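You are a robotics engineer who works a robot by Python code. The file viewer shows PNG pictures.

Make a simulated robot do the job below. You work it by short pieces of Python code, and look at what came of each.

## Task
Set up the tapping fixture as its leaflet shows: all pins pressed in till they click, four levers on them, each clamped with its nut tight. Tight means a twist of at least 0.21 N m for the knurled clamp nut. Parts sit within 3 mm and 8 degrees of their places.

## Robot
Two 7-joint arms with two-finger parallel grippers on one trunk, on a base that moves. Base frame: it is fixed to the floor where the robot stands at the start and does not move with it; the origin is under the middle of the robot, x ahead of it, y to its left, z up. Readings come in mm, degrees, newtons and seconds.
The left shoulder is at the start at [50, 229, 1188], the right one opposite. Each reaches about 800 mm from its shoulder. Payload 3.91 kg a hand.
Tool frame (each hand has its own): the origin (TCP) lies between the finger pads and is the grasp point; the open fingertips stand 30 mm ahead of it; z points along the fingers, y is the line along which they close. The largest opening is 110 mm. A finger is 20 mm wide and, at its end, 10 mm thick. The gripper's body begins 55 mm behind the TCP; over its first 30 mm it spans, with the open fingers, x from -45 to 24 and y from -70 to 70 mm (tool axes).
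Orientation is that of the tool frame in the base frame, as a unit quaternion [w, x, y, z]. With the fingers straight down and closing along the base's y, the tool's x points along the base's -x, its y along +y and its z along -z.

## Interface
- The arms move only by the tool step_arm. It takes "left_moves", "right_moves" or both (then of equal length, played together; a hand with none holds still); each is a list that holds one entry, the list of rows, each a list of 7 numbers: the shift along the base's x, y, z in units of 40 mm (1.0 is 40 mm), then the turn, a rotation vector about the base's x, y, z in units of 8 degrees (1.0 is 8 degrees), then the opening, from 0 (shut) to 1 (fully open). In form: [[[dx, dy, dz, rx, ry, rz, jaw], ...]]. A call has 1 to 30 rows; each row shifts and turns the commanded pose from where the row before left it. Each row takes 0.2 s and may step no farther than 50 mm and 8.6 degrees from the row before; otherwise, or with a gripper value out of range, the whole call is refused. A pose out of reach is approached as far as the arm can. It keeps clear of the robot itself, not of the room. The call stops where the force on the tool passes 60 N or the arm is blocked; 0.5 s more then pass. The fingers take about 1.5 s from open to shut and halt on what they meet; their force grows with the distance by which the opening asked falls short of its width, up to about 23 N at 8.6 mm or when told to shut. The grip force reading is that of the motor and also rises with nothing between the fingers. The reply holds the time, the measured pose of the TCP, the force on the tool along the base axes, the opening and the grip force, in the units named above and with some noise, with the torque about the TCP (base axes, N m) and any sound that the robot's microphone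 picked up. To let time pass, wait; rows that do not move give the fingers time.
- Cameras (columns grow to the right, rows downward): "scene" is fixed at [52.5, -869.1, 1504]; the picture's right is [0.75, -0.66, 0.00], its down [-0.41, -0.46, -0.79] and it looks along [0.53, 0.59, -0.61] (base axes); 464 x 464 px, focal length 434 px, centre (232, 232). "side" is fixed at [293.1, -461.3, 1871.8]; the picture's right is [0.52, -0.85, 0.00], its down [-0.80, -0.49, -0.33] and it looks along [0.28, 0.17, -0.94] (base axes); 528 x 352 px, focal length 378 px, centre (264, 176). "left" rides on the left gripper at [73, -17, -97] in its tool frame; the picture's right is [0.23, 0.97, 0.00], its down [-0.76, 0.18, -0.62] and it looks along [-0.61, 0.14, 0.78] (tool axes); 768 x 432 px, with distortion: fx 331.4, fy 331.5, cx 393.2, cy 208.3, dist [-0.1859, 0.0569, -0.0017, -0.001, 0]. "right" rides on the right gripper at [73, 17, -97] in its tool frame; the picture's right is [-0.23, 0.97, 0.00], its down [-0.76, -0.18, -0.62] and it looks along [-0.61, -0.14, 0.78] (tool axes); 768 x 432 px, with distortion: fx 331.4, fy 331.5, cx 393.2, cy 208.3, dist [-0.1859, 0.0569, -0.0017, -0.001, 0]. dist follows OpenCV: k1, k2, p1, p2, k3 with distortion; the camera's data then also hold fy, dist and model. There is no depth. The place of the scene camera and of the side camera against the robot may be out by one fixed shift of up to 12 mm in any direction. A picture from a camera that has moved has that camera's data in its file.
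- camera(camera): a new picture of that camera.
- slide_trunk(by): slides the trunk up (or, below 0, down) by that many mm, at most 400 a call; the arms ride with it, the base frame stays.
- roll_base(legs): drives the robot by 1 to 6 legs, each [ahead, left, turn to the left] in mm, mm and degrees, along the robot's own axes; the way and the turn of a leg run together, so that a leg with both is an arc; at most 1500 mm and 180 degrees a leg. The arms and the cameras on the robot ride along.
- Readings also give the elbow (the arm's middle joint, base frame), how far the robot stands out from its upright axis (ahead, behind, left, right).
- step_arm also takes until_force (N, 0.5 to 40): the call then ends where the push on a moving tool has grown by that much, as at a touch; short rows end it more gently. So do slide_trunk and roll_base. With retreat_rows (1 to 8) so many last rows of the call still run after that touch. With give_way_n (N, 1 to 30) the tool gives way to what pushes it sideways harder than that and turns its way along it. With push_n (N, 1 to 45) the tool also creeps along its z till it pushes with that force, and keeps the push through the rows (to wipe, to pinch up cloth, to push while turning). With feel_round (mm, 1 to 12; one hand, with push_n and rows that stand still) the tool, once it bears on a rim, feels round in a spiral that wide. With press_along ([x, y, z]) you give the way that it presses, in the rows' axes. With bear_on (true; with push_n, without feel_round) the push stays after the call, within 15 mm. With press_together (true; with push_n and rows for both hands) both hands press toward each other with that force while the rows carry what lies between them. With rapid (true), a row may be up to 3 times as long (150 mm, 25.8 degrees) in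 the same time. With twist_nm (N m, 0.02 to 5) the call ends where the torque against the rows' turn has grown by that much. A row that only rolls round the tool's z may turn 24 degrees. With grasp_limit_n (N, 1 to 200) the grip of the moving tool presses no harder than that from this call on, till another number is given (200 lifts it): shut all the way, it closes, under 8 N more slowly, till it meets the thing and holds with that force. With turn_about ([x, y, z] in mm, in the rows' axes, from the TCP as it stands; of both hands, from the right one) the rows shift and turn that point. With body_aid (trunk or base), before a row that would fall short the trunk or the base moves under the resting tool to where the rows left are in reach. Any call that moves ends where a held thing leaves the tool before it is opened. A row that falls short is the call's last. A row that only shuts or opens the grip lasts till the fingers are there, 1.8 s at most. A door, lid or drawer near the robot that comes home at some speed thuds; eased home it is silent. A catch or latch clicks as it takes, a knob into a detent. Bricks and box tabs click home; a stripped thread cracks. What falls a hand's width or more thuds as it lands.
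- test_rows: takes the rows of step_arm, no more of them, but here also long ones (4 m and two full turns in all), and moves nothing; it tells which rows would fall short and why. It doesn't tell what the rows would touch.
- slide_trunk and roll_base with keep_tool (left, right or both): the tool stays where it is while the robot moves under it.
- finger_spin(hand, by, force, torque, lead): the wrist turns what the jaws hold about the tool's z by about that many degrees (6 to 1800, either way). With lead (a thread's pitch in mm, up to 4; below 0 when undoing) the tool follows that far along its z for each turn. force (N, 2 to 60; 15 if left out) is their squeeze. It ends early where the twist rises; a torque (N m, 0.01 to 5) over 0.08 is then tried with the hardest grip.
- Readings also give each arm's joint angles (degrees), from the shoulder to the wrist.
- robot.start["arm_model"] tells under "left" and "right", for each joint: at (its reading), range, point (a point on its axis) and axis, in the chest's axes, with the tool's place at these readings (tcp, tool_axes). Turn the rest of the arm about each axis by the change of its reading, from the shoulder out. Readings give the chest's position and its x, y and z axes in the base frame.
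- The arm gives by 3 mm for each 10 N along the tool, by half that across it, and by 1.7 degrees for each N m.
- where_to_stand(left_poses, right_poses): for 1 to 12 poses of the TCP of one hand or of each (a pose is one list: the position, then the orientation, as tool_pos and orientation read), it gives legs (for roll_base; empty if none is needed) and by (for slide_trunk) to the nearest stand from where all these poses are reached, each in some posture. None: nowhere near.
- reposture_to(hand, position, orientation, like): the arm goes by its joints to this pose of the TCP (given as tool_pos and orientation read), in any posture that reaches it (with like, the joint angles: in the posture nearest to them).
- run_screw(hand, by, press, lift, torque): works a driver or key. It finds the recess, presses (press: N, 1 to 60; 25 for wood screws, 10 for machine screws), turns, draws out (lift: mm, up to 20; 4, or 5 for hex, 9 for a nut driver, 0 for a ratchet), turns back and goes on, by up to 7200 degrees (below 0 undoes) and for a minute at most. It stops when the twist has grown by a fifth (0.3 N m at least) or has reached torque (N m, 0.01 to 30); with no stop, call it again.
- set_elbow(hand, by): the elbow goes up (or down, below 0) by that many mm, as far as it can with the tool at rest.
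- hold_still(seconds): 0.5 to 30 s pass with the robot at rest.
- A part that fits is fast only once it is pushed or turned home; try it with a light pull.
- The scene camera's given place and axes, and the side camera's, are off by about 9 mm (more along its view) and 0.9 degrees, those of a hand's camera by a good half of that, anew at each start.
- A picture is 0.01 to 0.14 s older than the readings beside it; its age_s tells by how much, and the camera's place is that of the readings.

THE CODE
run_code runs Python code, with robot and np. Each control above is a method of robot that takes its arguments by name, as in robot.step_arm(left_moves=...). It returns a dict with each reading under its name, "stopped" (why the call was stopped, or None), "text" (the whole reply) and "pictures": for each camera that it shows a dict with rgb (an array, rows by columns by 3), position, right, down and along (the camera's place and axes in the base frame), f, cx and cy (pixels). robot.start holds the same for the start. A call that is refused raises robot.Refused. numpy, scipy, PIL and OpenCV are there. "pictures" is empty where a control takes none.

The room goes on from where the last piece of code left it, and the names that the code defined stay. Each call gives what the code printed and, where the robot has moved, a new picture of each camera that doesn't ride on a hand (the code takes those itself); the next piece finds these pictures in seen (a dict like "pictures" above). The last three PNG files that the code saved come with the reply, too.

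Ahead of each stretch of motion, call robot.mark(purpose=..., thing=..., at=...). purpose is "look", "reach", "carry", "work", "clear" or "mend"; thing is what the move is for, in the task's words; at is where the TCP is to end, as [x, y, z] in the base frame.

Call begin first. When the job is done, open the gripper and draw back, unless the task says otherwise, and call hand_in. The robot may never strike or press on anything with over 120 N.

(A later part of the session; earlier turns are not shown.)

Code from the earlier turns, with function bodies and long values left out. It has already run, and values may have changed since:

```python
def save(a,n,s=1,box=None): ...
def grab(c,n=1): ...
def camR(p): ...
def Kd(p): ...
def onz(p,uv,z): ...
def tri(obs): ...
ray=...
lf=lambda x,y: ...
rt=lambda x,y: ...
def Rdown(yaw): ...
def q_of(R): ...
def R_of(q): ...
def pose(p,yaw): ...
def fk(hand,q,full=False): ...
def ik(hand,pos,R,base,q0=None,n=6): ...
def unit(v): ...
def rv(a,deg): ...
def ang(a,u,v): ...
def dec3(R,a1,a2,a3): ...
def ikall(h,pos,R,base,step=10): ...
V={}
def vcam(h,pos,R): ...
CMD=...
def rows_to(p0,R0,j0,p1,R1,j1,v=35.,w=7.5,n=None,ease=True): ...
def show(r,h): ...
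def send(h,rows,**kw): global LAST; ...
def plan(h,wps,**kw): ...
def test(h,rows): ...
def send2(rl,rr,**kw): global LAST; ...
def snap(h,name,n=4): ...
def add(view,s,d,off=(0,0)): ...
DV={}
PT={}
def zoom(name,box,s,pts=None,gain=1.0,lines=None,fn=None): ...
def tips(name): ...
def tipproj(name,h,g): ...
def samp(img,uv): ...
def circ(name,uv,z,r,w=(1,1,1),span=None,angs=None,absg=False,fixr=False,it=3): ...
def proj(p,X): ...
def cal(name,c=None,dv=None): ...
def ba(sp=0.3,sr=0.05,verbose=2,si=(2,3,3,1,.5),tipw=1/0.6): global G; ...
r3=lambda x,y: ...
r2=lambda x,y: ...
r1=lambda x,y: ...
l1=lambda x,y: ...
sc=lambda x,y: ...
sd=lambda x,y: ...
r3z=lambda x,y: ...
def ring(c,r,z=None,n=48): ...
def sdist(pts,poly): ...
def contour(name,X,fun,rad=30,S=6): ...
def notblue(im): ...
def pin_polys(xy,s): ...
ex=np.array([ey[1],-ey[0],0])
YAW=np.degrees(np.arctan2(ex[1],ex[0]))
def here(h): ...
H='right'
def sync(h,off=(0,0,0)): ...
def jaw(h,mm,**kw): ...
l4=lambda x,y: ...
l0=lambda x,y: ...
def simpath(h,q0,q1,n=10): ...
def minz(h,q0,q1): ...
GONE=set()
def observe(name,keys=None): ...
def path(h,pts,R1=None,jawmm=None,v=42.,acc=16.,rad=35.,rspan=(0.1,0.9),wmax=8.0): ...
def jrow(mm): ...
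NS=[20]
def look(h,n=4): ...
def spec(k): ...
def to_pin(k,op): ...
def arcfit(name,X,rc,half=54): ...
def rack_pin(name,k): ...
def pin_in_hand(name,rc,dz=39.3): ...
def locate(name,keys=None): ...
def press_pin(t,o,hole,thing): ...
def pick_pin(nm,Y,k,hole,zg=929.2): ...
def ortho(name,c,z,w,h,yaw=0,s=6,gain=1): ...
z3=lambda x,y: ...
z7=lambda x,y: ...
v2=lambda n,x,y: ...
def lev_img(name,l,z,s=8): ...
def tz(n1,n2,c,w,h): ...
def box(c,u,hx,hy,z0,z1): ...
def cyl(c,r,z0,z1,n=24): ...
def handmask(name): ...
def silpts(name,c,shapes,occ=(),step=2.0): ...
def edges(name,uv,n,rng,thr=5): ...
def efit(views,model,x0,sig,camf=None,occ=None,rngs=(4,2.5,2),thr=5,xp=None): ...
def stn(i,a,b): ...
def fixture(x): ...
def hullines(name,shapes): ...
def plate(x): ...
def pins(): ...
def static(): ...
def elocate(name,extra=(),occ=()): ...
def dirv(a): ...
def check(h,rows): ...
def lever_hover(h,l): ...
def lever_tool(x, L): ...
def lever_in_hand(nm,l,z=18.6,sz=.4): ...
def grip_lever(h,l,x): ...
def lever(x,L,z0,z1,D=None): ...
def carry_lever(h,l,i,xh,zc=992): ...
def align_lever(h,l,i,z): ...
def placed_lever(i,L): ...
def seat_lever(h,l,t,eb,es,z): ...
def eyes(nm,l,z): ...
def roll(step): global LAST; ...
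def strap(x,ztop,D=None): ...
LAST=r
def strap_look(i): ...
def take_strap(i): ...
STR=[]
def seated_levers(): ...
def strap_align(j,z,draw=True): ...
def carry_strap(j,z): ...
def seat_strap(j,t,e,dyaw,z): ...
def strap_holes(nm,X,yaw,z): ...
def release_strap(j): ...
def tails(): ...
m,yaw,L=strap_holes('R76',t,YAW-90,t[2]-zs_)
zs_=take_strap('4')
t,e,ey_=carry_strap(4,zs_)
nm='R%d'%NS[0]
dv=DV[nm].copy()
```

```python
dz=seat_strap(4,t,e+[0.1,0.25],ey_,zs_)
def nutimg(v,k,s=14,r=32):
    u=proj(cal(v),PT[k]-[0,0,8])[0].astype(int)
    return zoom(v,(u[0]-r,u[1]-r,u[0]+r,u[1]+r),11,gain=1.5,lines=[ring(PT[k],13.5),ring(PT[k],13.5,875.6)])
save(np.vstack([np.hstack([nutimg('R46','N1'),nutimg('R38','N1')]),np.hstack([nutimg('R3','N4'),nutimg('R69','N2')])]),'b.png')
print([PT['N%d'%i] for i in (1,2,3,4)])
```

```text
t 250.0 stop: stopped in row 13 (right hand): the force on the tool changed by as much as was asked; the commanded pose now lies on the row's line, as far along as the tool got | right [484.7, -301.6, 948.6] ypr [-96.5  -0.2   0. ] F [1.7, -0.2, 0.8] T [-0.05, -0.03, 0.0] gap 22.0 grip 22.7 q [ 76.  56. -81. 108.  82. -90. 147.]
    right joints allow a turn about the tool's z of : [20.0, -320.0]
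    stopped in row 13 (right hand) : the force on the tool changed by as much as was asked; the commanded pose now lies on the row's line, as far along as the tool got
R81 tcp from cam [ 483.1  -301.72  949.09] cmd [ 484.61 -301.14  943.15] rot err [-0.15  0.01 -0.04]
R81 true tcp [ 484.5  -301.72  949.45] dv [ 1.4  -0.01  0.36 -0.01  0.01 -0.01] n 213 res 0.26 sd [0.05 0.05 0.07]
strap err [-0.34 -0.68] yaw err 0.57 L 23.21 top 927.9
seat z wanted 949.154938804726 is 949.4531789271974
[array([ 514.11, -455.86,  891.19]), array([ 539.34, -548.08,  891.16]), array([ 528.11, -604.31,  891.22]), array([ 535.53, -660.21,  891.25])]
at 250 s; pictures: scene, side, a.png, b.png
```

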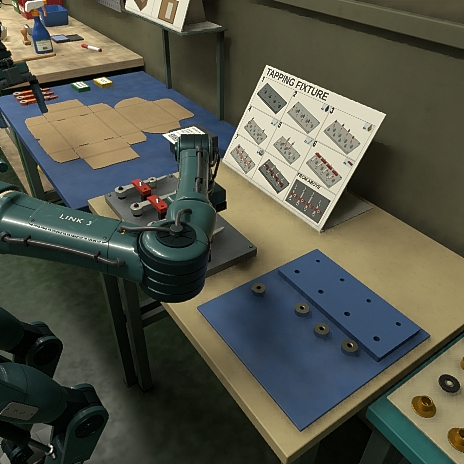

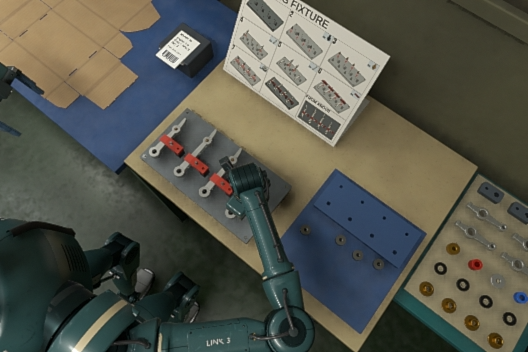

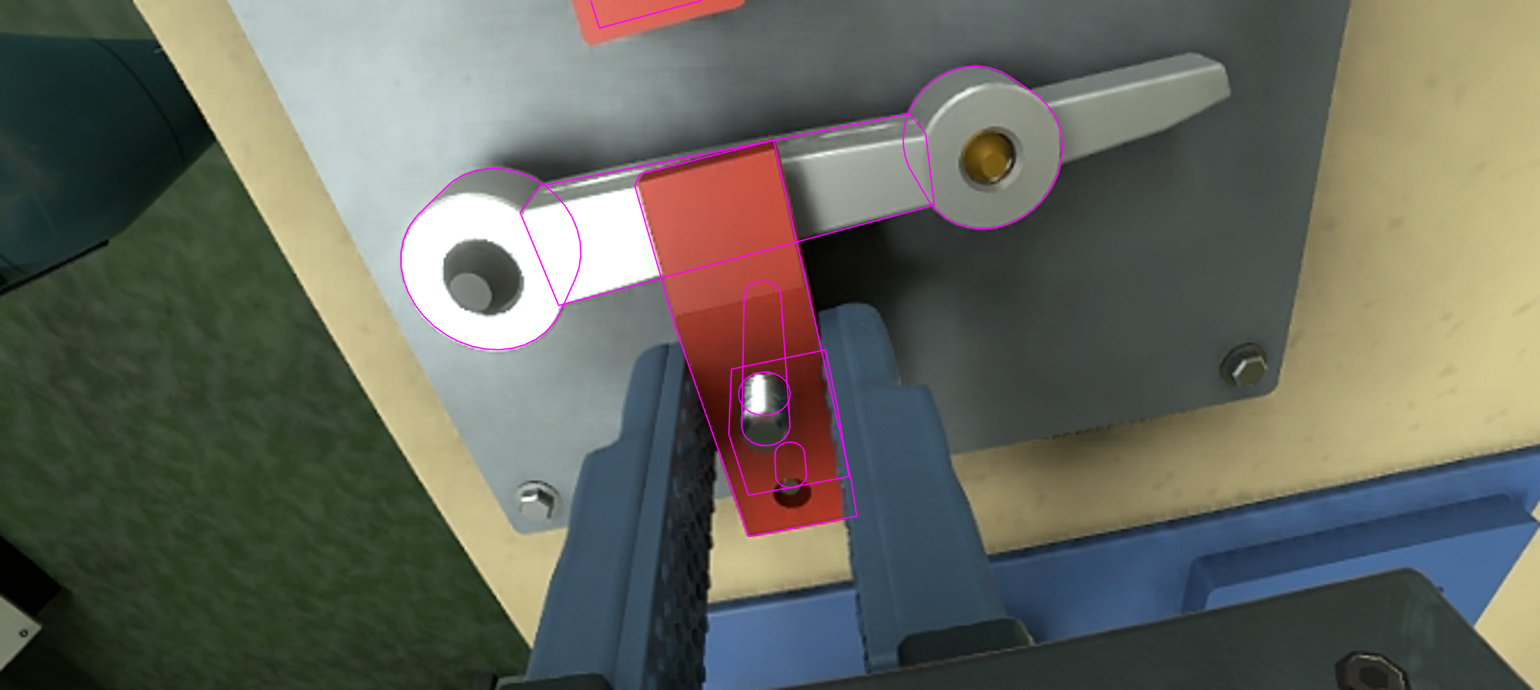

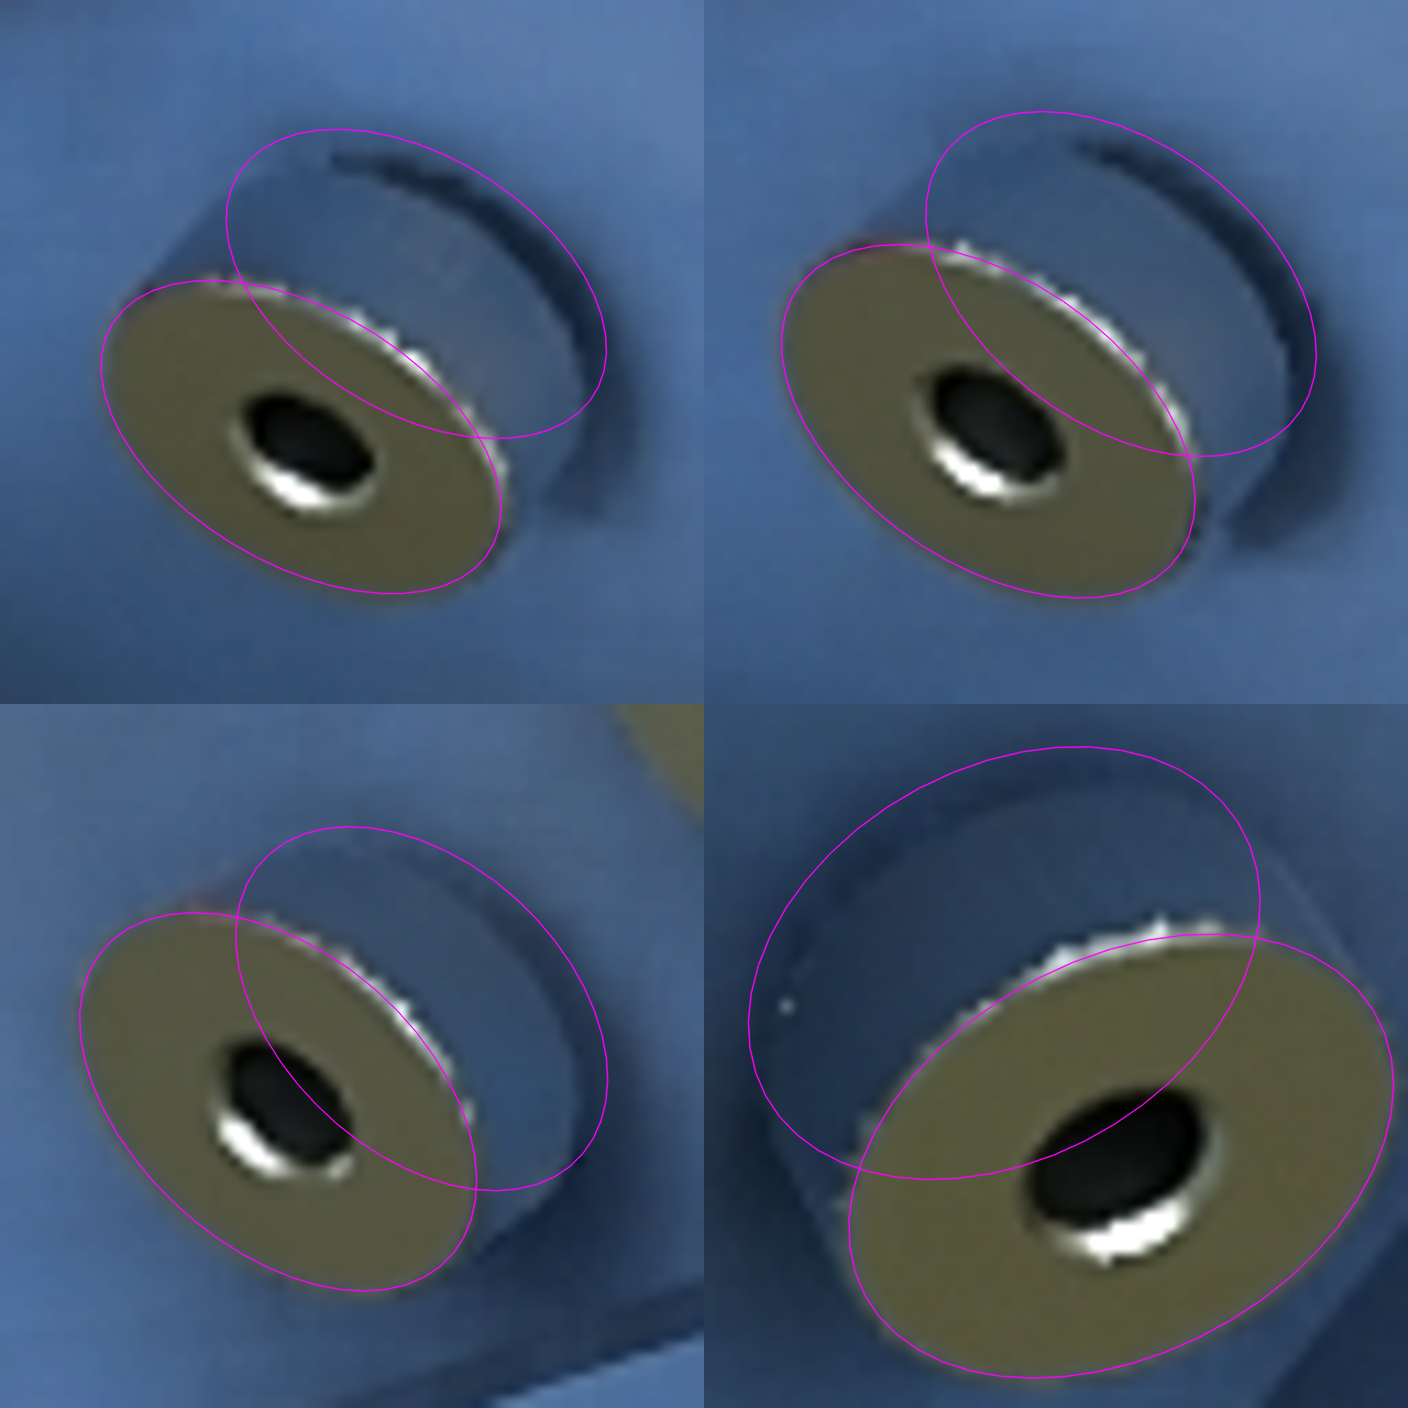

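```python
ZN=891.3
def nut_look(k):
    nm=look(H);GONE.add(k);t=locate(nm)
    u,X,r,e=circ(nm,proj(cal(nm),PT[k])[0],ZN,13.5,w=(-1,0,1),span=3,it=4);print('nut',X,round(r,2),round(e,2),'was',PT[k])
    zoom(nm,(230,0,560,290),4,lines=[ring(X,13.5)],fn='a.png');assert abs(r-13.6)<.7 and e<.4
    return t,X
def take_nut(k,yaw=None):
    yaw=YAW if yaw is None else yaw
    p=CMD[H]['p'];g=PT[k][:2]
    robot.mark(purpose='reach',thing='knurled clamp nut',at=[*g,909])
    Ltot=35+np.linalg.norm(g-p[:2])+55;rows=path(H,[[p[0],p[1],992],[*g,988],[*g,932]],yaw,37,rad=[12,35],rspan=(25/Ltot,1-20/Ltot))
    send(H,check(H,rows));t,m=nut_look(k);assert np.linalg.norm(m[:2]-g)<2.5
    CMD[H]['p']=.75*t+.25*CMD[H]['p']
    r=send(H,check(H,path(H,[[*m[:2],t[2]-6],[*m[:2],909.1]],yaw,v=5,acc=9,rad=4,rspan=(0,.5))),until_force=4);assert not r['stopped']
    t,m=nut_look(k);d=(m-t)[:2];print('off',d);assert np.linalg.norm(d)<2.5
    CMD[H]['p']=t.copy();return t,d
release_strap(4);t,d=take_nut('N1')
```

```text
t 250.6 stop: None | right [484.6, -301.6, 948.5] ypr [-96.5  -0.2   0. ] F [0.2, 0.8, -1.1] T [0.02, 0.01, 0.02] gap 30.7 grip 0.0 q [ 76.  56. -81. 108.  82. -90. 147.]
    left_mean force : [0.06, 0.1, 0.06]
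    right_mean force : [0.29, -0.21, 0.5]
    right joints allow a turn about the tool's z of : [20.0, -320.0]
t 254.3 stop: None | right [513.6, -455.9, 931.1] ypr [-7.1  0.   0. ] F [0.6, -0.2, 0.5] T [-0.03, 0.01, 0.02] gap 37.0 grip 0.1 q [ 74.  67. -80.  90.  84. -85.  30.]
    right joints allow a turn about the tool's z of : [140.0, -200.0]
R82 tcp from cam [ 513.24 -457.43  929.37] cmd [ 514.11 -455.86  932.  ] rot err [ 0.06  0.17 -0.31]
R82 ['N2', 'Hk1', 'Hk3', 'Hk4'] true tcp [ 513.66 -456.75  931.15] dv [ 0.42  0.68  1.79  0.   -0.03  0.03] max px 0.147
nut [ 514.24 -455.7   891.3 ] 13.64 0.14 was [ 514.11 -455.86  891.19]
t 255.7 stop: None | right [515.1, -455.1, 910.4] ypr [-7.1  0.   0. ] F [0.4, -0.3, -0.7] T [0.01, 0.02, 0.04] gap 37.0 grip 0.0 q [ 72.  66. -81.  89.  83. -82.  30.]
    right joints allow a turn about the tool's z of : [140.0, -200.0]
R83 tcp from cam [ 513.9  -456.23  908.41] cmd [ 514.24 -455.7   909.1 ] rot err [ 0.01  0.07 -0.33]
no features
nut [ 514.22 -455.73  891.3 ] 13.72 0.09 was [ 514.11 -455.86  891.19]
off [-0.28 -0.07]
at 256 s; pictures: scene, side, a.png
```

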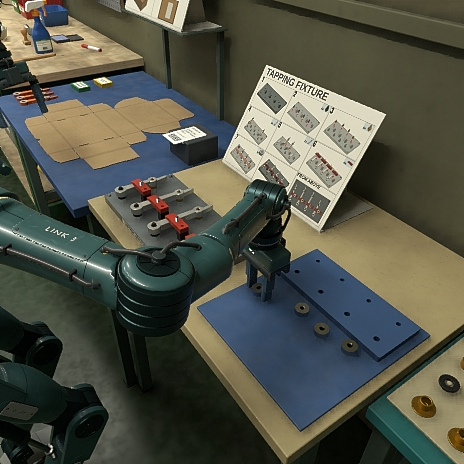

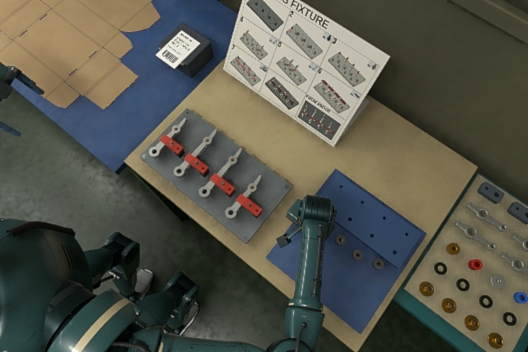

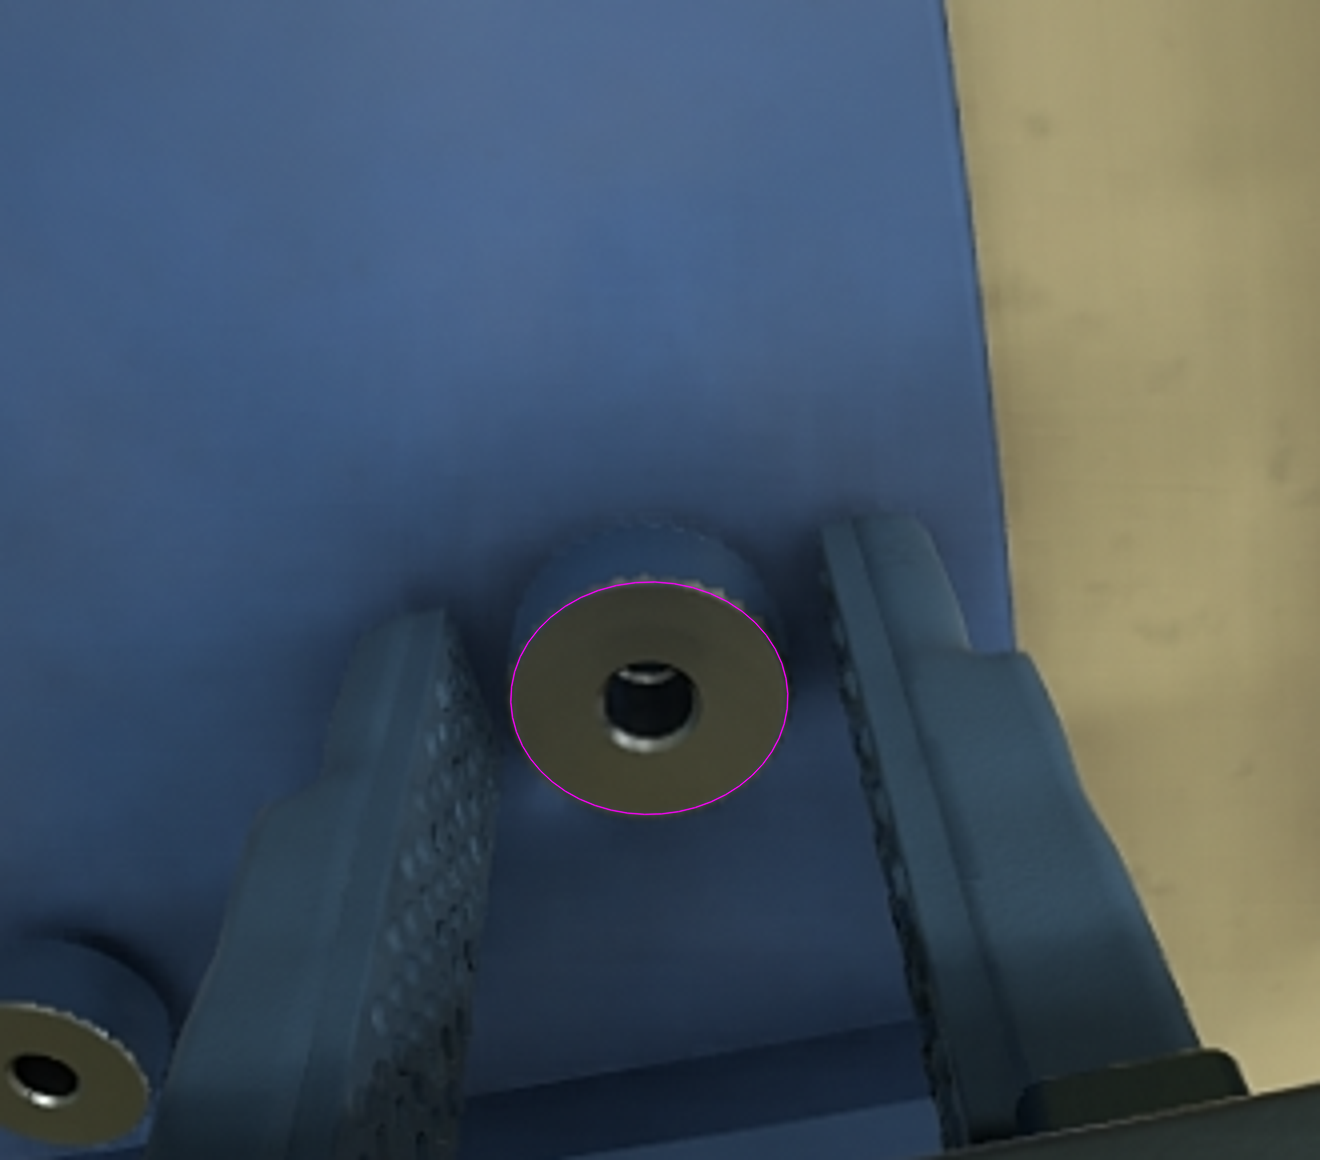

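```python
NUTS=[]
def strap_pieces():
    out=[]
    for j in (1,2,3,4): out+=strap([*stn(j,44,-28)[:2],YAW-90],927.6)
    return out
def nut_align(j,zn,fn='a.png'):
    nm=look(H);p=V[nm];DV[nm]=np.r_[(p['meas']-p['tcp'])/2,0,0,0];t=p['tcp']+DV[nm][:3]
    t=elocate(nm,extra=seated_levers()+STR,occ=[cyl(t,15,t[2]-34,t[2]-17)]+NUTS+tails()[:4])
    X0=t+p['Rt']@[0,0,zn];c=cal(nm);a0=np.degrees(np.arctan2(*(c['position']-X0)[1::-1]))
    u,X,r,e=circ(nm,proj(c,X0)[0],X0[2],13.6,absg=True,span=1.8,angs=a0+np.r_[np.arange(-50,51,5),np.arange(130,231,5)],it=3)
    err=(X-stn(j,44,-28))[:2];print('nut-tcp',(X-t)[:2],'r',round(r,2),round(e,2),'nut err',err,'tcp err',(t-stn(j,44,-28))[:2])
    zoom(nm,(60,0,730,300),2.3,lines=hullines(nm,STR+seated_levers())+[ring(X,13.6)],gain=1.2,fn=fn);return t,err
def carry_nut(j,t):
    r=jaw(H,0);assert 25<r[H+'_finger_gap']<29.5
    p=CMD[H]['p'];g=stn(j,44,-28)[:2];zn=t[2]-ZN
    robot.mark(purpose='carry',thing='knurled clamp nut',at=[*g,970])
    send(H,check(H,path(H,[[p[0],p[1],1000],[*g,1000],[*g,978]],YAW,0,rad=[45,15],v=38,acc=12)))
    return (*nut_align(j,zn),zn)
t,e,zn=carry_nut(1,t)
```

```text
t 256.5 stop: None | right [515.1, -455.0, 910.5] ypr [-7.1  0.   0. ] F [0.6, -0.5, -0.7] T [0.0, 0.01, 0.03] gap 26.6 grip 22.1 q [ 72.  66. -81.  89.  83. -82.  30.]
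    left_mean force : [-0.47, -0.24, 0.38]
    right_mean force : [-0.25, -0.11, -0.16]
    right joints allow a turn about the tool's z of : [140.0, -200.0]
t 260.3 stop: None | right [519.2, -25.3, 978.0] ypr [-7.1  0.   0. ] F [0.0, -0.3, -0.6] T [0.02, 0.01, -0.01] gap 26.6 grip 23.0 q [ 82.   9. -83.  80.  82. -95.  78.]
    right joints allow a turn about the tool's z of : [90.0, -250.0]
R84 tcp from cam [517.66 -26.35 977.84] cmd [517.61 -26.44 978.  ] rot err [ 0.1  0.1 -0.3]
R84 true tcp [517.21 -26.27 977.01] dv [-0.45  0.07 -0.82 -0.09 -0.29 -0.02] n 723 res 0.34 sd [0.05 0.03 0.06]
nut-tcp [-0.17  0.13] r 13.88 0.11 nut err [-0.57  0.3 ] tcp err [-0.4   0.17]
at 260 s; pictures: scene, side, a.png
```

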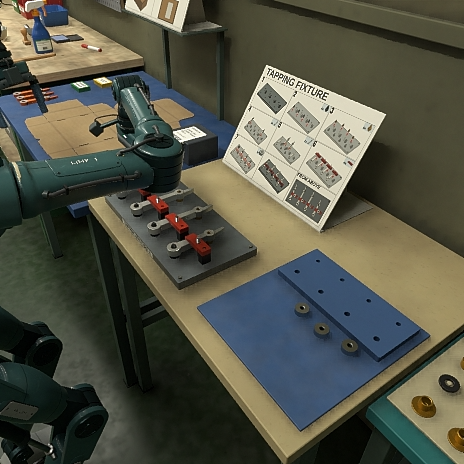

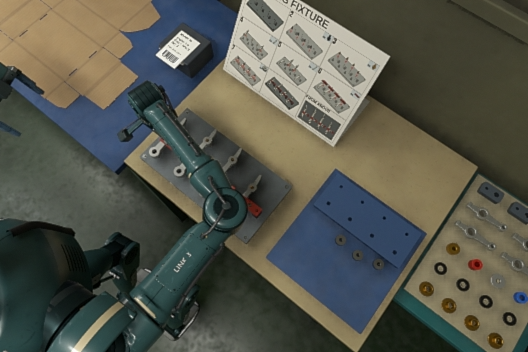

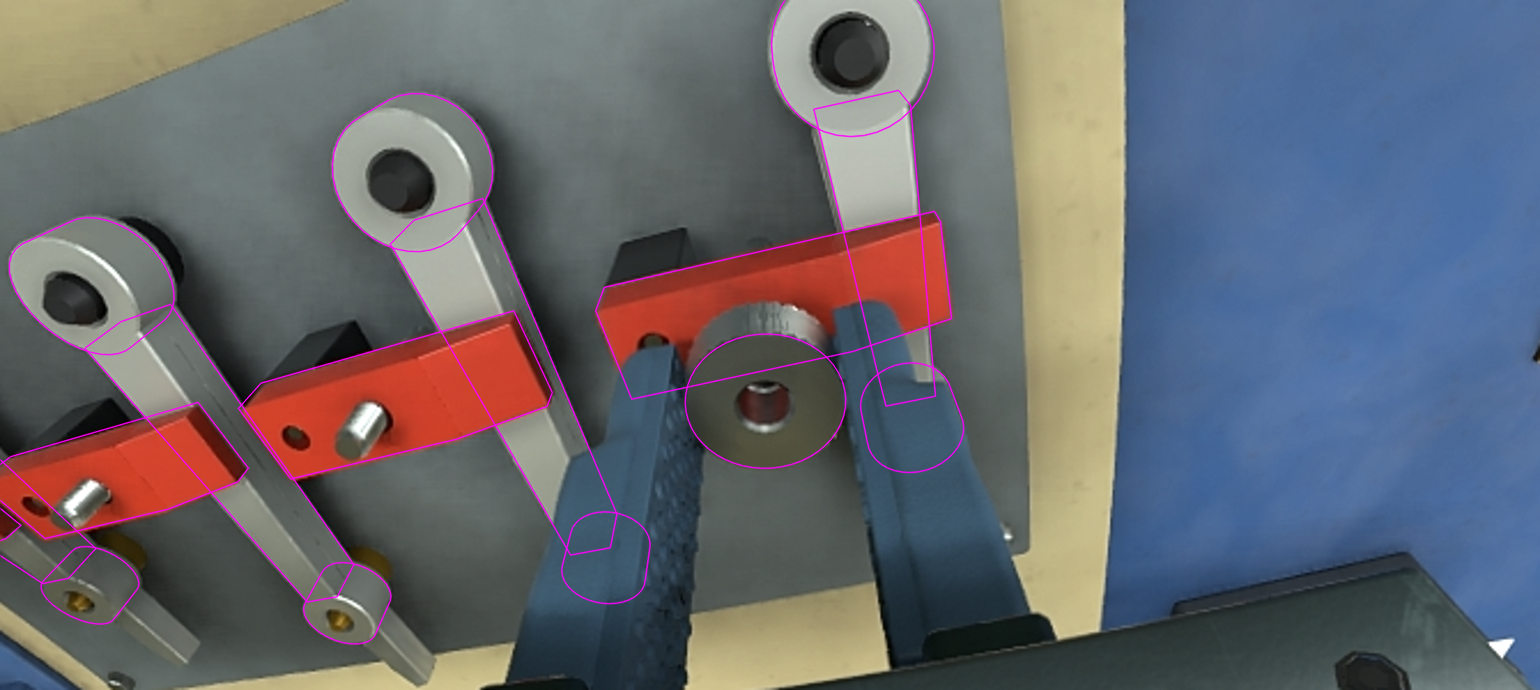

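```python
def lview(j,fn='b.png'):
    nl=look('left',6);u=proj(cal(nl),stn(j,44,-28)+[0,0,45])[0].astype(int);g=stn(j,44,-28)
    zoom(nl,(u[0]-45,u[1]-35,u[0]+45,u[1]+35),12,gain=1.5,fn=fn)
CMD[H]['p']=t.copy()
r=send(H,[[.3/40,-.3/40,-1/40,0,0,0,0]]+[[0,0,-1.6/40,0,0,0,0]]*10,until_force=4)
t,e=nut_align(1,zn);print('nut bottom',t[2]-zn-15.7);lview(1)
```

```text
t 262.9 stop: stopped in row 10 (right hand): the force on the tool changed by as much as was asked; the commanded pose now lies on the row's line, as far along as the tool got | right [518.0, -26.3, 966.1] ypr [-7.2  0.   0. ] F [-0.3, -0.2, 0.0] T [-0.04, 0.01, 0.03] gap 26.6 grip 22.9 q [ 81.   9. -83.  80.  81. -94.  78.]
    right joints allow a turn about the tool's z of : [100.0, -250.0]
    stopped in row 10 (right hand) : the force on the tool changed by as much as was asked; the commanded pose now lies on the row's line, as far along as the tool got
R85 tcp from cam [517.47 -26.96 966.02] cmd [517.51 -26.57 960.01] rot err [-0.06  0.09 -0.33]
R85 true tcp [517.5  -26.83 965.99] dv [ 0.03  0.13 -0.03  0.02 -0.27  0.03] n 717 res 0.36 sd [0.04 0.03 0.05]
nut-tcp [-0.24  0.03] r 13.81 0.14 nut err [-0.35 -0.36] tcp err [-0.11 -0.38]
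nut bottom 932.1837115605244
L86 tcp from cam [ 368.95  278.68 1070.12] cmd [ 369.57  278.69 1070.61] rot err [-0.05 -0.06  0.  ]
at 263 s; pictures: scene, side, a.png, b.png
```

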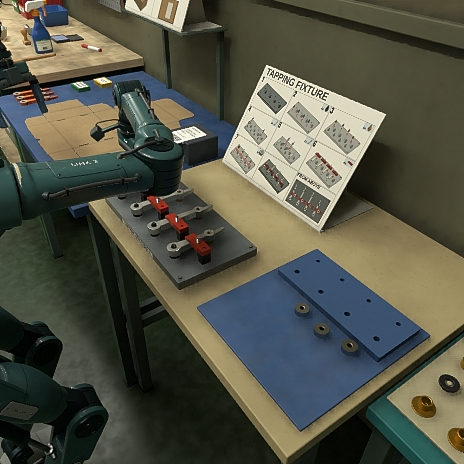

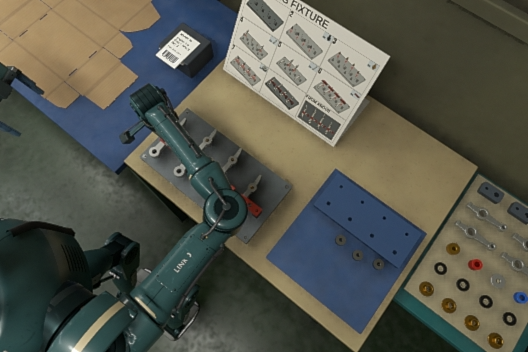

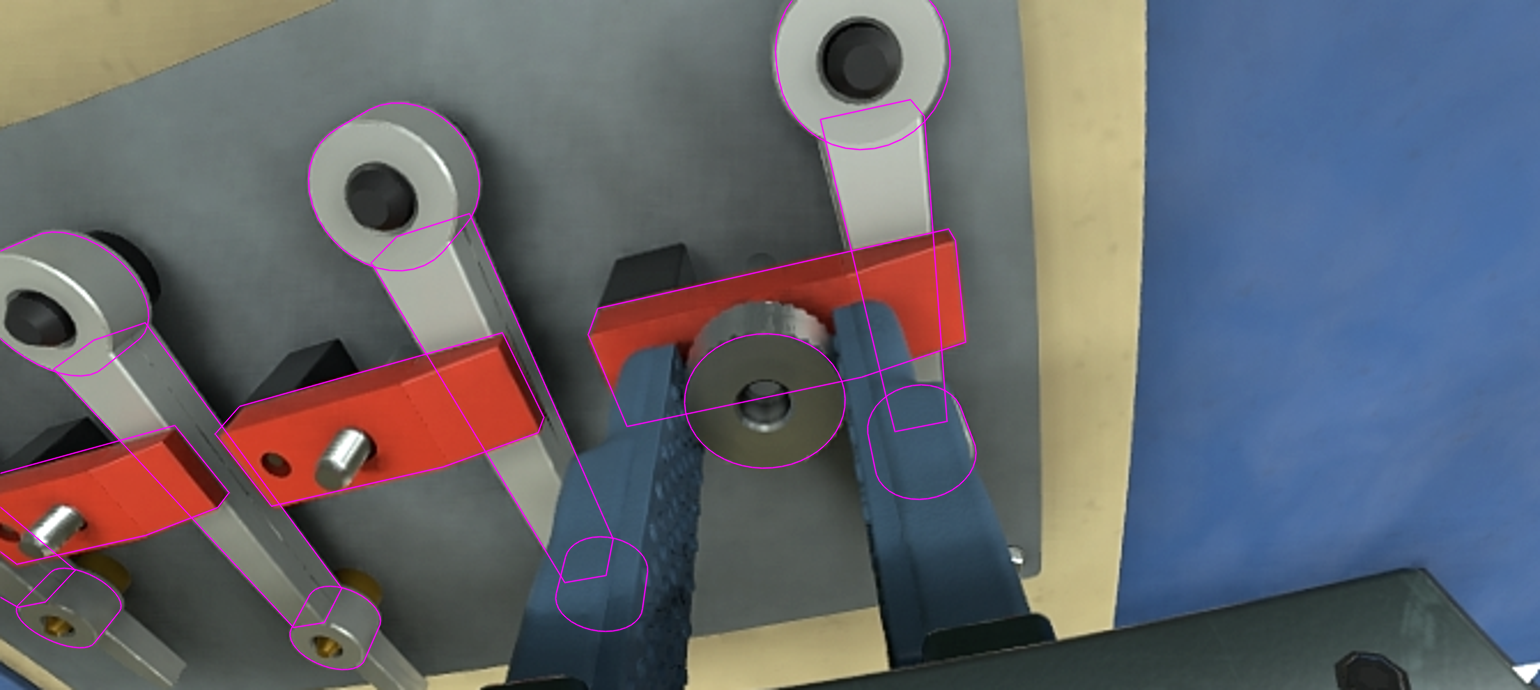

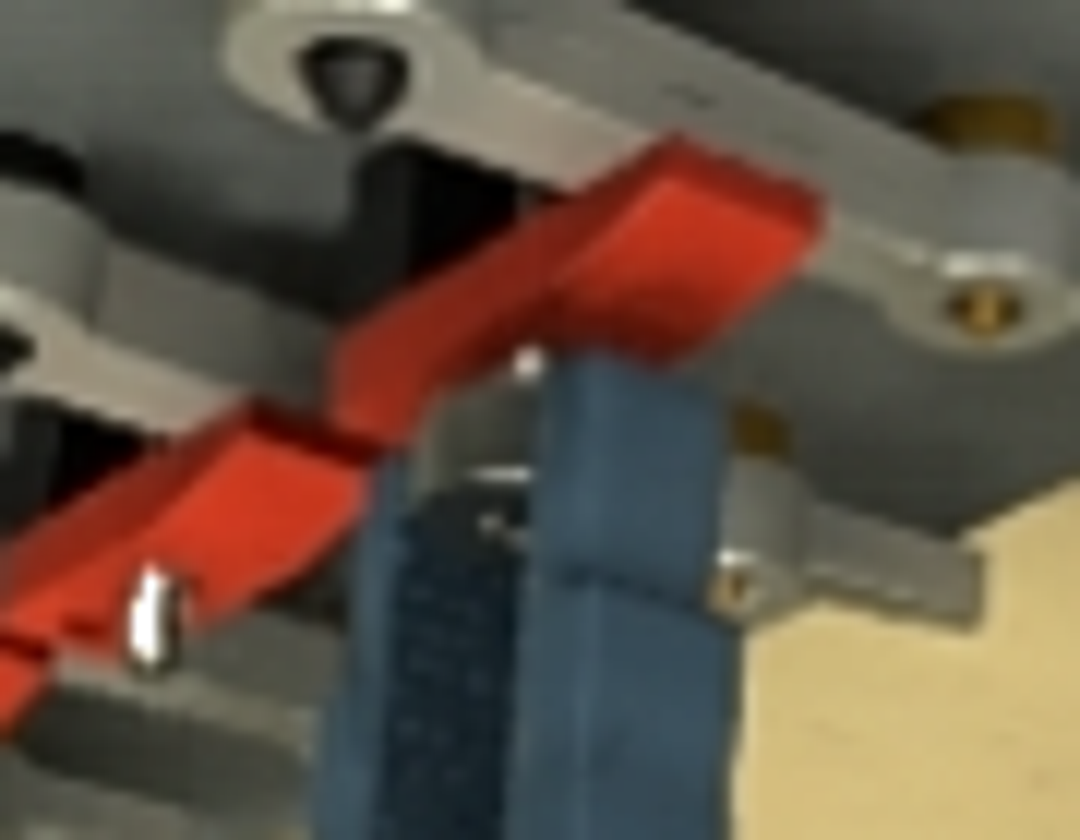

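```python
def spin(by,**kw):
    global LAST
    r=robot.finger_spin(hand=H,by=by,lead=1.25,**kw);LAST=r;show(r,H);return r
def nut_top(j,fn='a.png'):
    nm=look(H);p=V[nm];DV[nm]=np.r_[(p['meas']-p['tcp'])/2,0,0,0];t=p['tcp']+DV[nm][:3];g=stn(j,44,-28)
    t=elocate(nm,extra=seated_levers()+STR,occ=[cyl(g,15,928,949)]+NUTS+tails()[:4]);c=cal(nm)
    a0=np.degrees(np.arctan2(*(c['position']-g)[1::-1]));z=t[2]-zn
    for it in range(2):
        u,X,r,e=circ(nm,proj(c,np.r_[g[:2],z])[0],z,13.6,absg=True,span=2,angs=a0+np.r_[np.arange(-60,61,5),np.arange(120,241,5)],it=3)
        o_,v_=ray(c,u);s=((g-o_)[:2]@v_[:2])/(v_[:2]@v_[:2]);z=(o_+s*v_)[2]
    print('nut top z',round(z,2),'(seated 943.3) r',round(r,2),round(e,2),'tcp err',(t-g)[:2],'tcp z',round(t[2],2))
    zoom(nm,(60,0,730,300),2.3,lines=hullines(nm,STR+seated_levers())+[ring(g,13.6,z)],gain=1.2,fn=fn);return t,z
robot.mark(purpose='work',thing='knurled clamp nut',at=[*stn(1,44,-28)[:2],961])
r=spin(540,torque=0.3);print(r['text'][-600:])
sync(H);nut_top(1);lview(1)
```

```text
t 285.8 stop: None | right [517.6, -25.2, 964.0] ypr [-7.1 -0.1 -0.3] F [0.0, 0.2, 0.1] T [0.02, 0.01, -0.03] gap 41.7 grip 0.0 q [  63.    2.  -58.   80.   56. -112.   71.]
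    left_mean force : [0.19, 0.21, 0.14]
    right_mean force : [-0.3, 0.0, -0.17]
    fingers rolled : 540.0
    strokes : 4
17.6, -25.2, 964.0]
right_orientation: [0.001, 0.062, 0.998, -0.003]
right_contact_force: [0.0, 0.2, 0.1]
right_mean force: [-0.3, 0.0, -0.17]
right_torque: [0.02, 0.01, -0.03]
right_finger_gap: 41.7
right_grasp_force: 0.0
right_joint angles: [63.2, 2.2, -58.3, 80.3, 55.7, -112.1, 70.6]
right_elbow: [377.9, -269.2, 1052.2]
trunk travel left (down, up): [-404.0, 99.0]
robot x, y, heading: [45.5, -47.0, -0.2]
stands out: [519.0, 295.0, 601.0, 295.0]
chest position: [45.8, -46.4, 1184.5]
chest axes: [[1.0, -0.0018, 0.0], [0.0018, 1.0, 0.0001], [0.0, -0.0001, 1.0]]
fingers rolled: 540.0
strokes: 4
R87 tcp from cam [517.53 -26.49 963.81] cmd [517.56 -25.84 963.9 ] rot err [-0.02  0.07 -0.02]
R87 true tcp [516.98 -26.62 964.07] dv [-0.55 -0.13  0.26  0.04 -0.33  0.03] n 682 res 0.45 sd [0.05 0.02 0.06]
nut top z 945.69 (seated 943.3) r 14.0 0.09 tcp err [-0.63 -0.17] tcp z 964.07
L88 tcp from cam [ 369.13  278.57 1070.01] cmd [ 369.57  278.69 1070.61] rot err [-0.04 -0.07 -0.02]
at 286 s; pictures: scene, side, a.png, b.png
```

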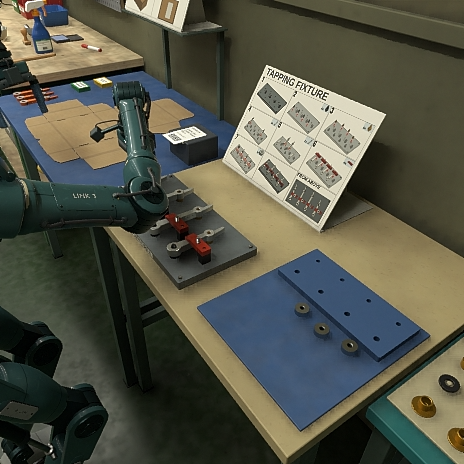

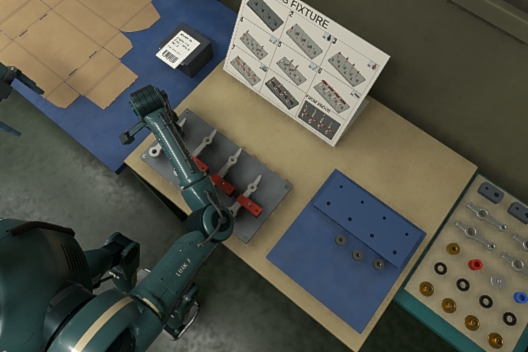

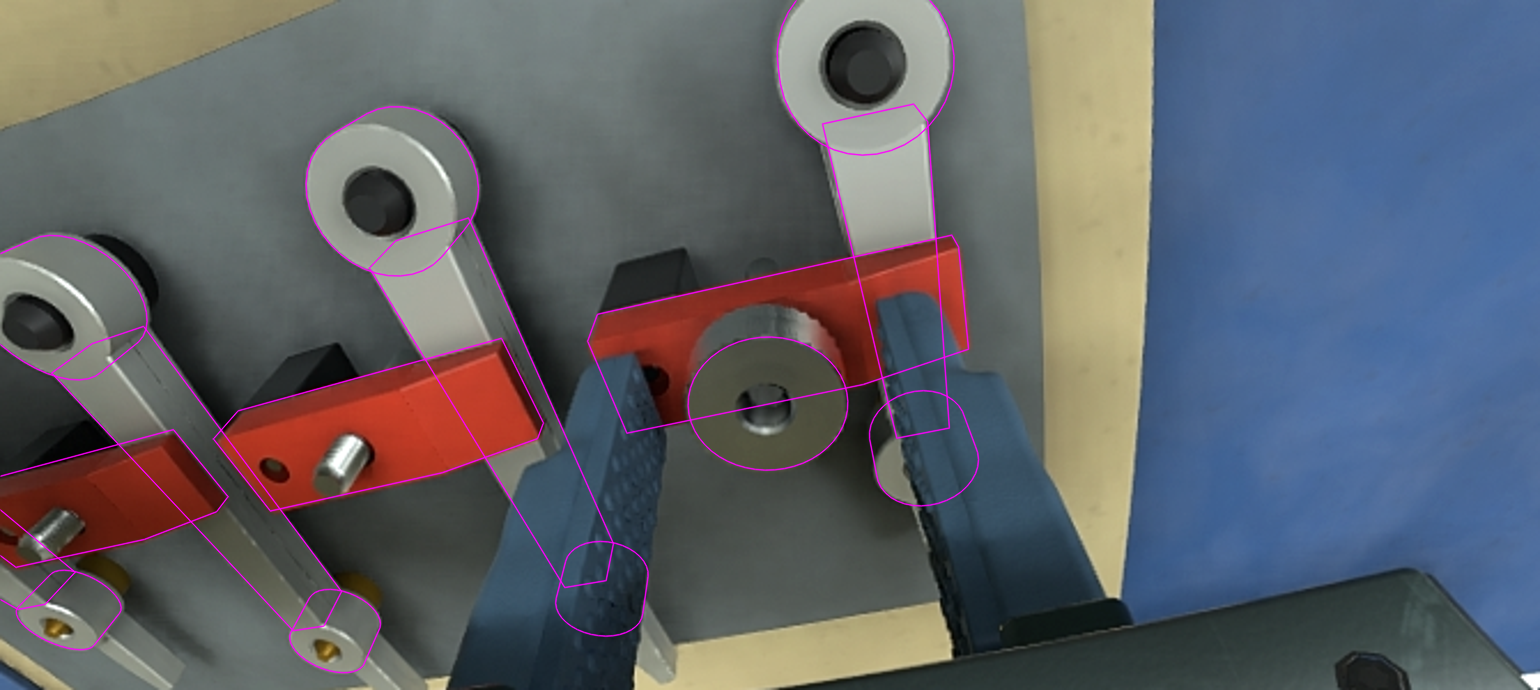

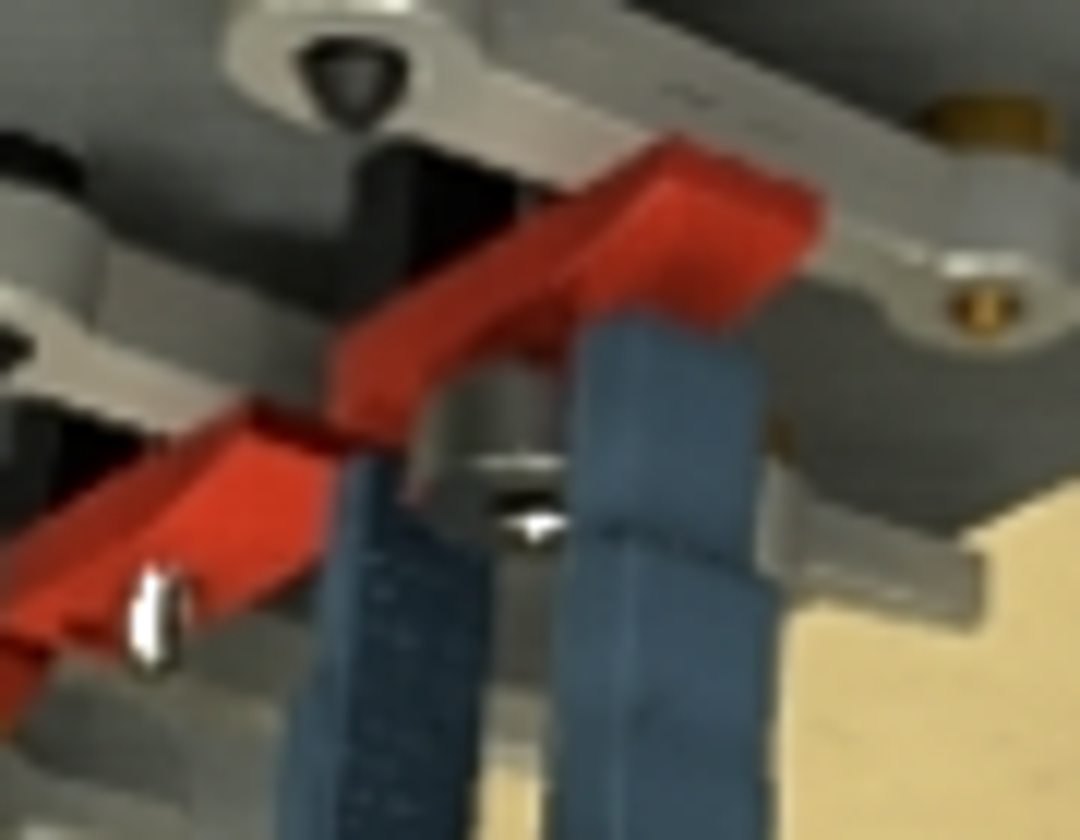

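```python
r=spin(1260,torque=0.3);print(r['text'][-400:])
sync(H);nut_top(1);lview(1)
```

```text
t 331.8 stop: the arm has no room for the strokes | right [517.5, -25.7, 960.7] ypr [-113.1    0.3   -0.9] F [-3.8, -0.6, 2.2] T [-0.04, 0.07, 0.03] gap 27.0 grip 13.3 q [  59.   -0.  -52.   80.   49. -115.  173.]
    fingers rolled : 596.0
    strokes : 11
 -51.8, 79.8, 48.8, -115.4, 172.6]
right_elbow: [364.8, -256.1, 1033.0]
trunk travel left (down, up): [-405.0, 98.0]
robot x, y, heading: [45.5, -47.0, -0.2]
stands out: [543.0, 295.0, 601.0, 295.0]
chest position: [44.7, -45.9, 1184.3]
chest axes: [[1.0, -0.0019, 0.0006], [0.0019, 1.0, 0.0001], [-0.0006, -0.0001, 1.0]]
fingers rolled: 596.0
strokes: 11
stopped: the arm has no room for the strokes
R89 tcp from cam [517.42 -25.27 960.86] cmd [517.46 -25.48 960.78] rot err [ 0.02  0.01 -0.04]
R89 true tcp [517.65 -25.65 961.66] dv [ 0.24 -0.38  0.8  -0.18 -0.29  0.02] n 426 res 0.39 sd [0.06 0.04 0.06]
nut top z 945.26 (seated 943.3) r 13.51 0.08 tcp err [0.04 0.8 ] tcp z 961.66
L90 tcp from cam [ 368.59  278.48 1070.34] cmd [ 369.57  278.69 1070.61] rot err [-0.04 -0.11 -0.01]
at 332 s; pictures: scene, side, a.png, b.png
```

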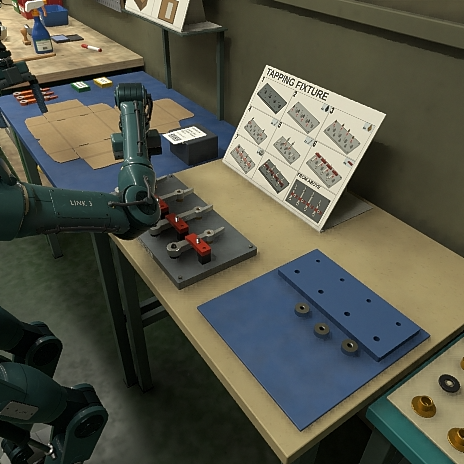

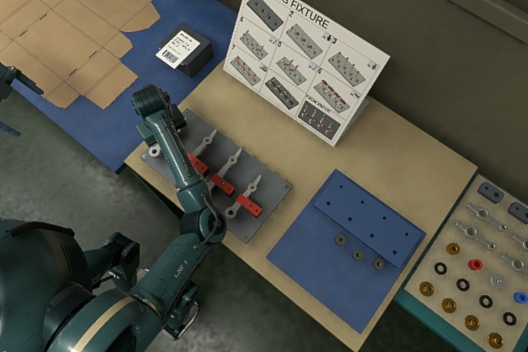

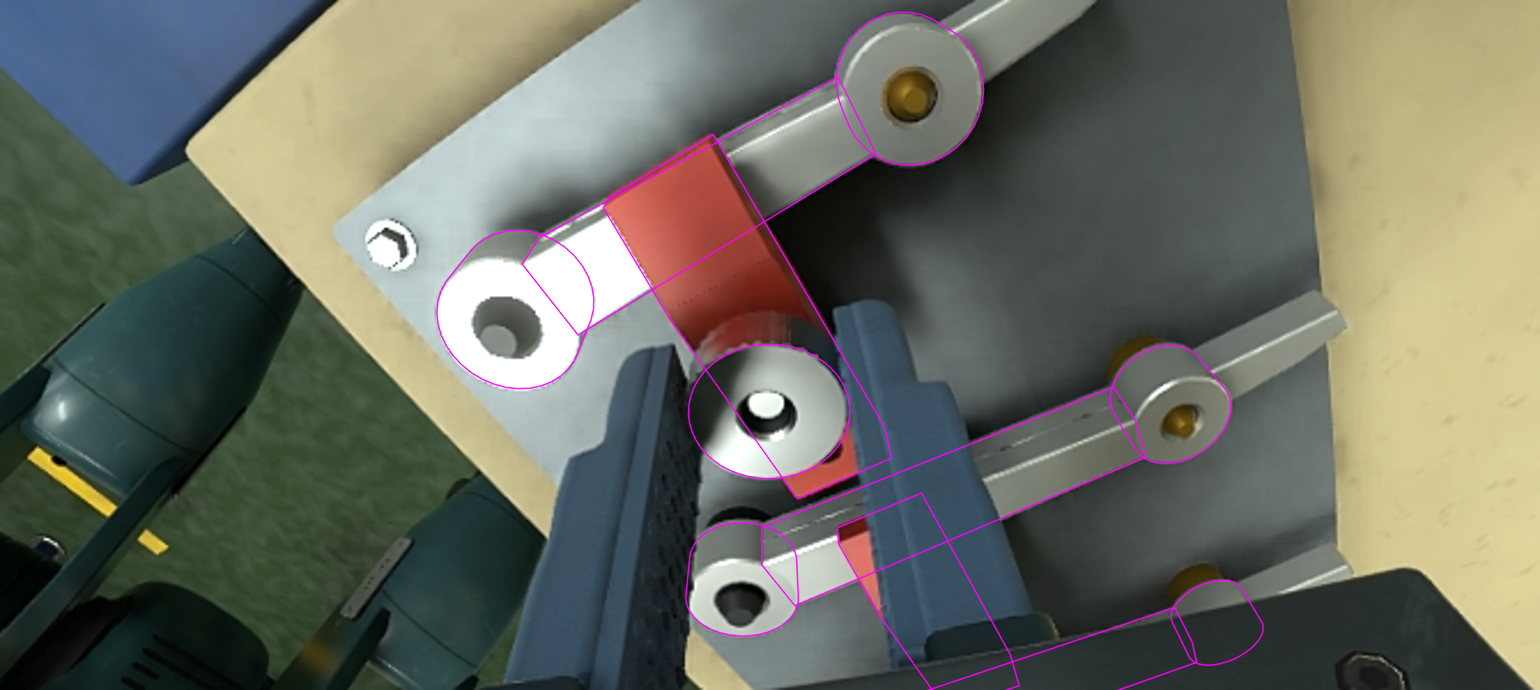

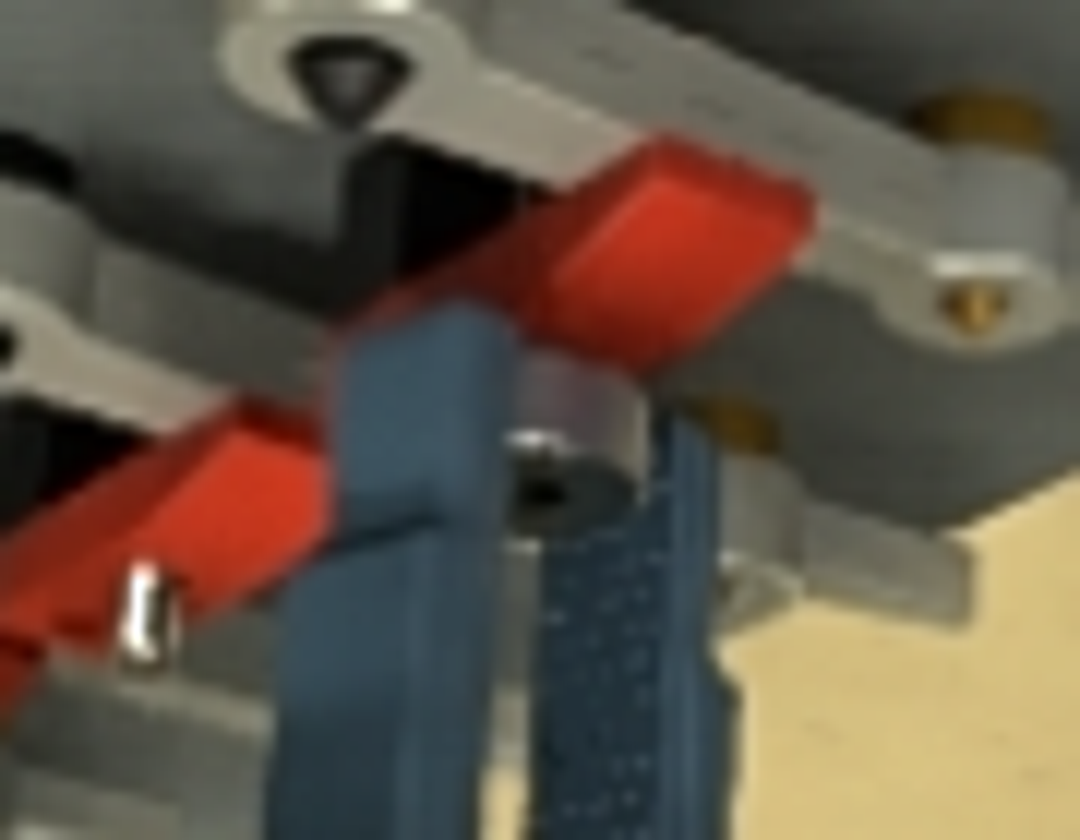

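```python
jaw(H,38)
send(H,[[0,0,0,0,0,20/8,38/110]]*6)
print(sync(H),(CMD[H]['R']*Rdown(0).inv()).as_euler('ZYX',degrees=True))
r=robot.set_elbow(hand=H,by=130.);LAST=r;show(r,H);print(r['right_elbow'])
sync(H);t,z=nut_top(1)
```

```text
t 332.7 stop: None | right [517.5, -25.7, 960.7] ypr [-113.3    0.3   -0.7] F [-0.4, -0.9, -0.1] T [-0.02, -0.01, -0.01] gap 38.0 grip 0.0 q [  59.   -0.  -52.   80.   49. -116.  173.]
    left_mean force : [0.12, -0.01, 0.03]
    right_mean force : [-0.25, 0.31, -0.03]
    right joints allow a turn about the tool's z of : [0.0, -350.0]
t 334.3 stop: None | right [517.3, -26.0, 961.0] ypr [ 6.8  0.  -0.7] F [0.7, 0.2, -0.5] T [0.0, 0.02, 0.02] gap 38.0 grip 0.1 q [  76.    7.  -76.   80.   73. -100.   63.]
    right joints allow a turn about the tool's z of : [110.0, -230.0]
[517.13 -26.41 962.12] [ 6.78  0.02 -0.72]
t 335.7 stop: None | right [517.2, -25.9, 960.8] ypr [ 6.8 -0.1 -0.8] F [0.1, -0.3, 0.9] T [-0.03, -0.01, -0.01] gap 38.0 grip 0.1 q [ 102.    5. -113.   80.  106.  -72.   63.]
[400.8, -284.0, 1240.1]
R91 tcp from cam [517.52 -27.37 962.57] cmd [517.36 -26.63 961.68] rot err [-0.03  0.07 -0.06]
R91 true tcp [517.36 -27.41 960.1 ] dv [-0.16 -0.04 -2.46 -0.09 -0.49  0.  ] n 657 res 0.31 sd [0.05 0.03 0.07]
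nut top z 942.89 (seated 943.3) r 13.78 0.08 tcp err [-0.25 -0.97] tcp z 960.1
at 336 s; pictures: scene, side, a.png
```

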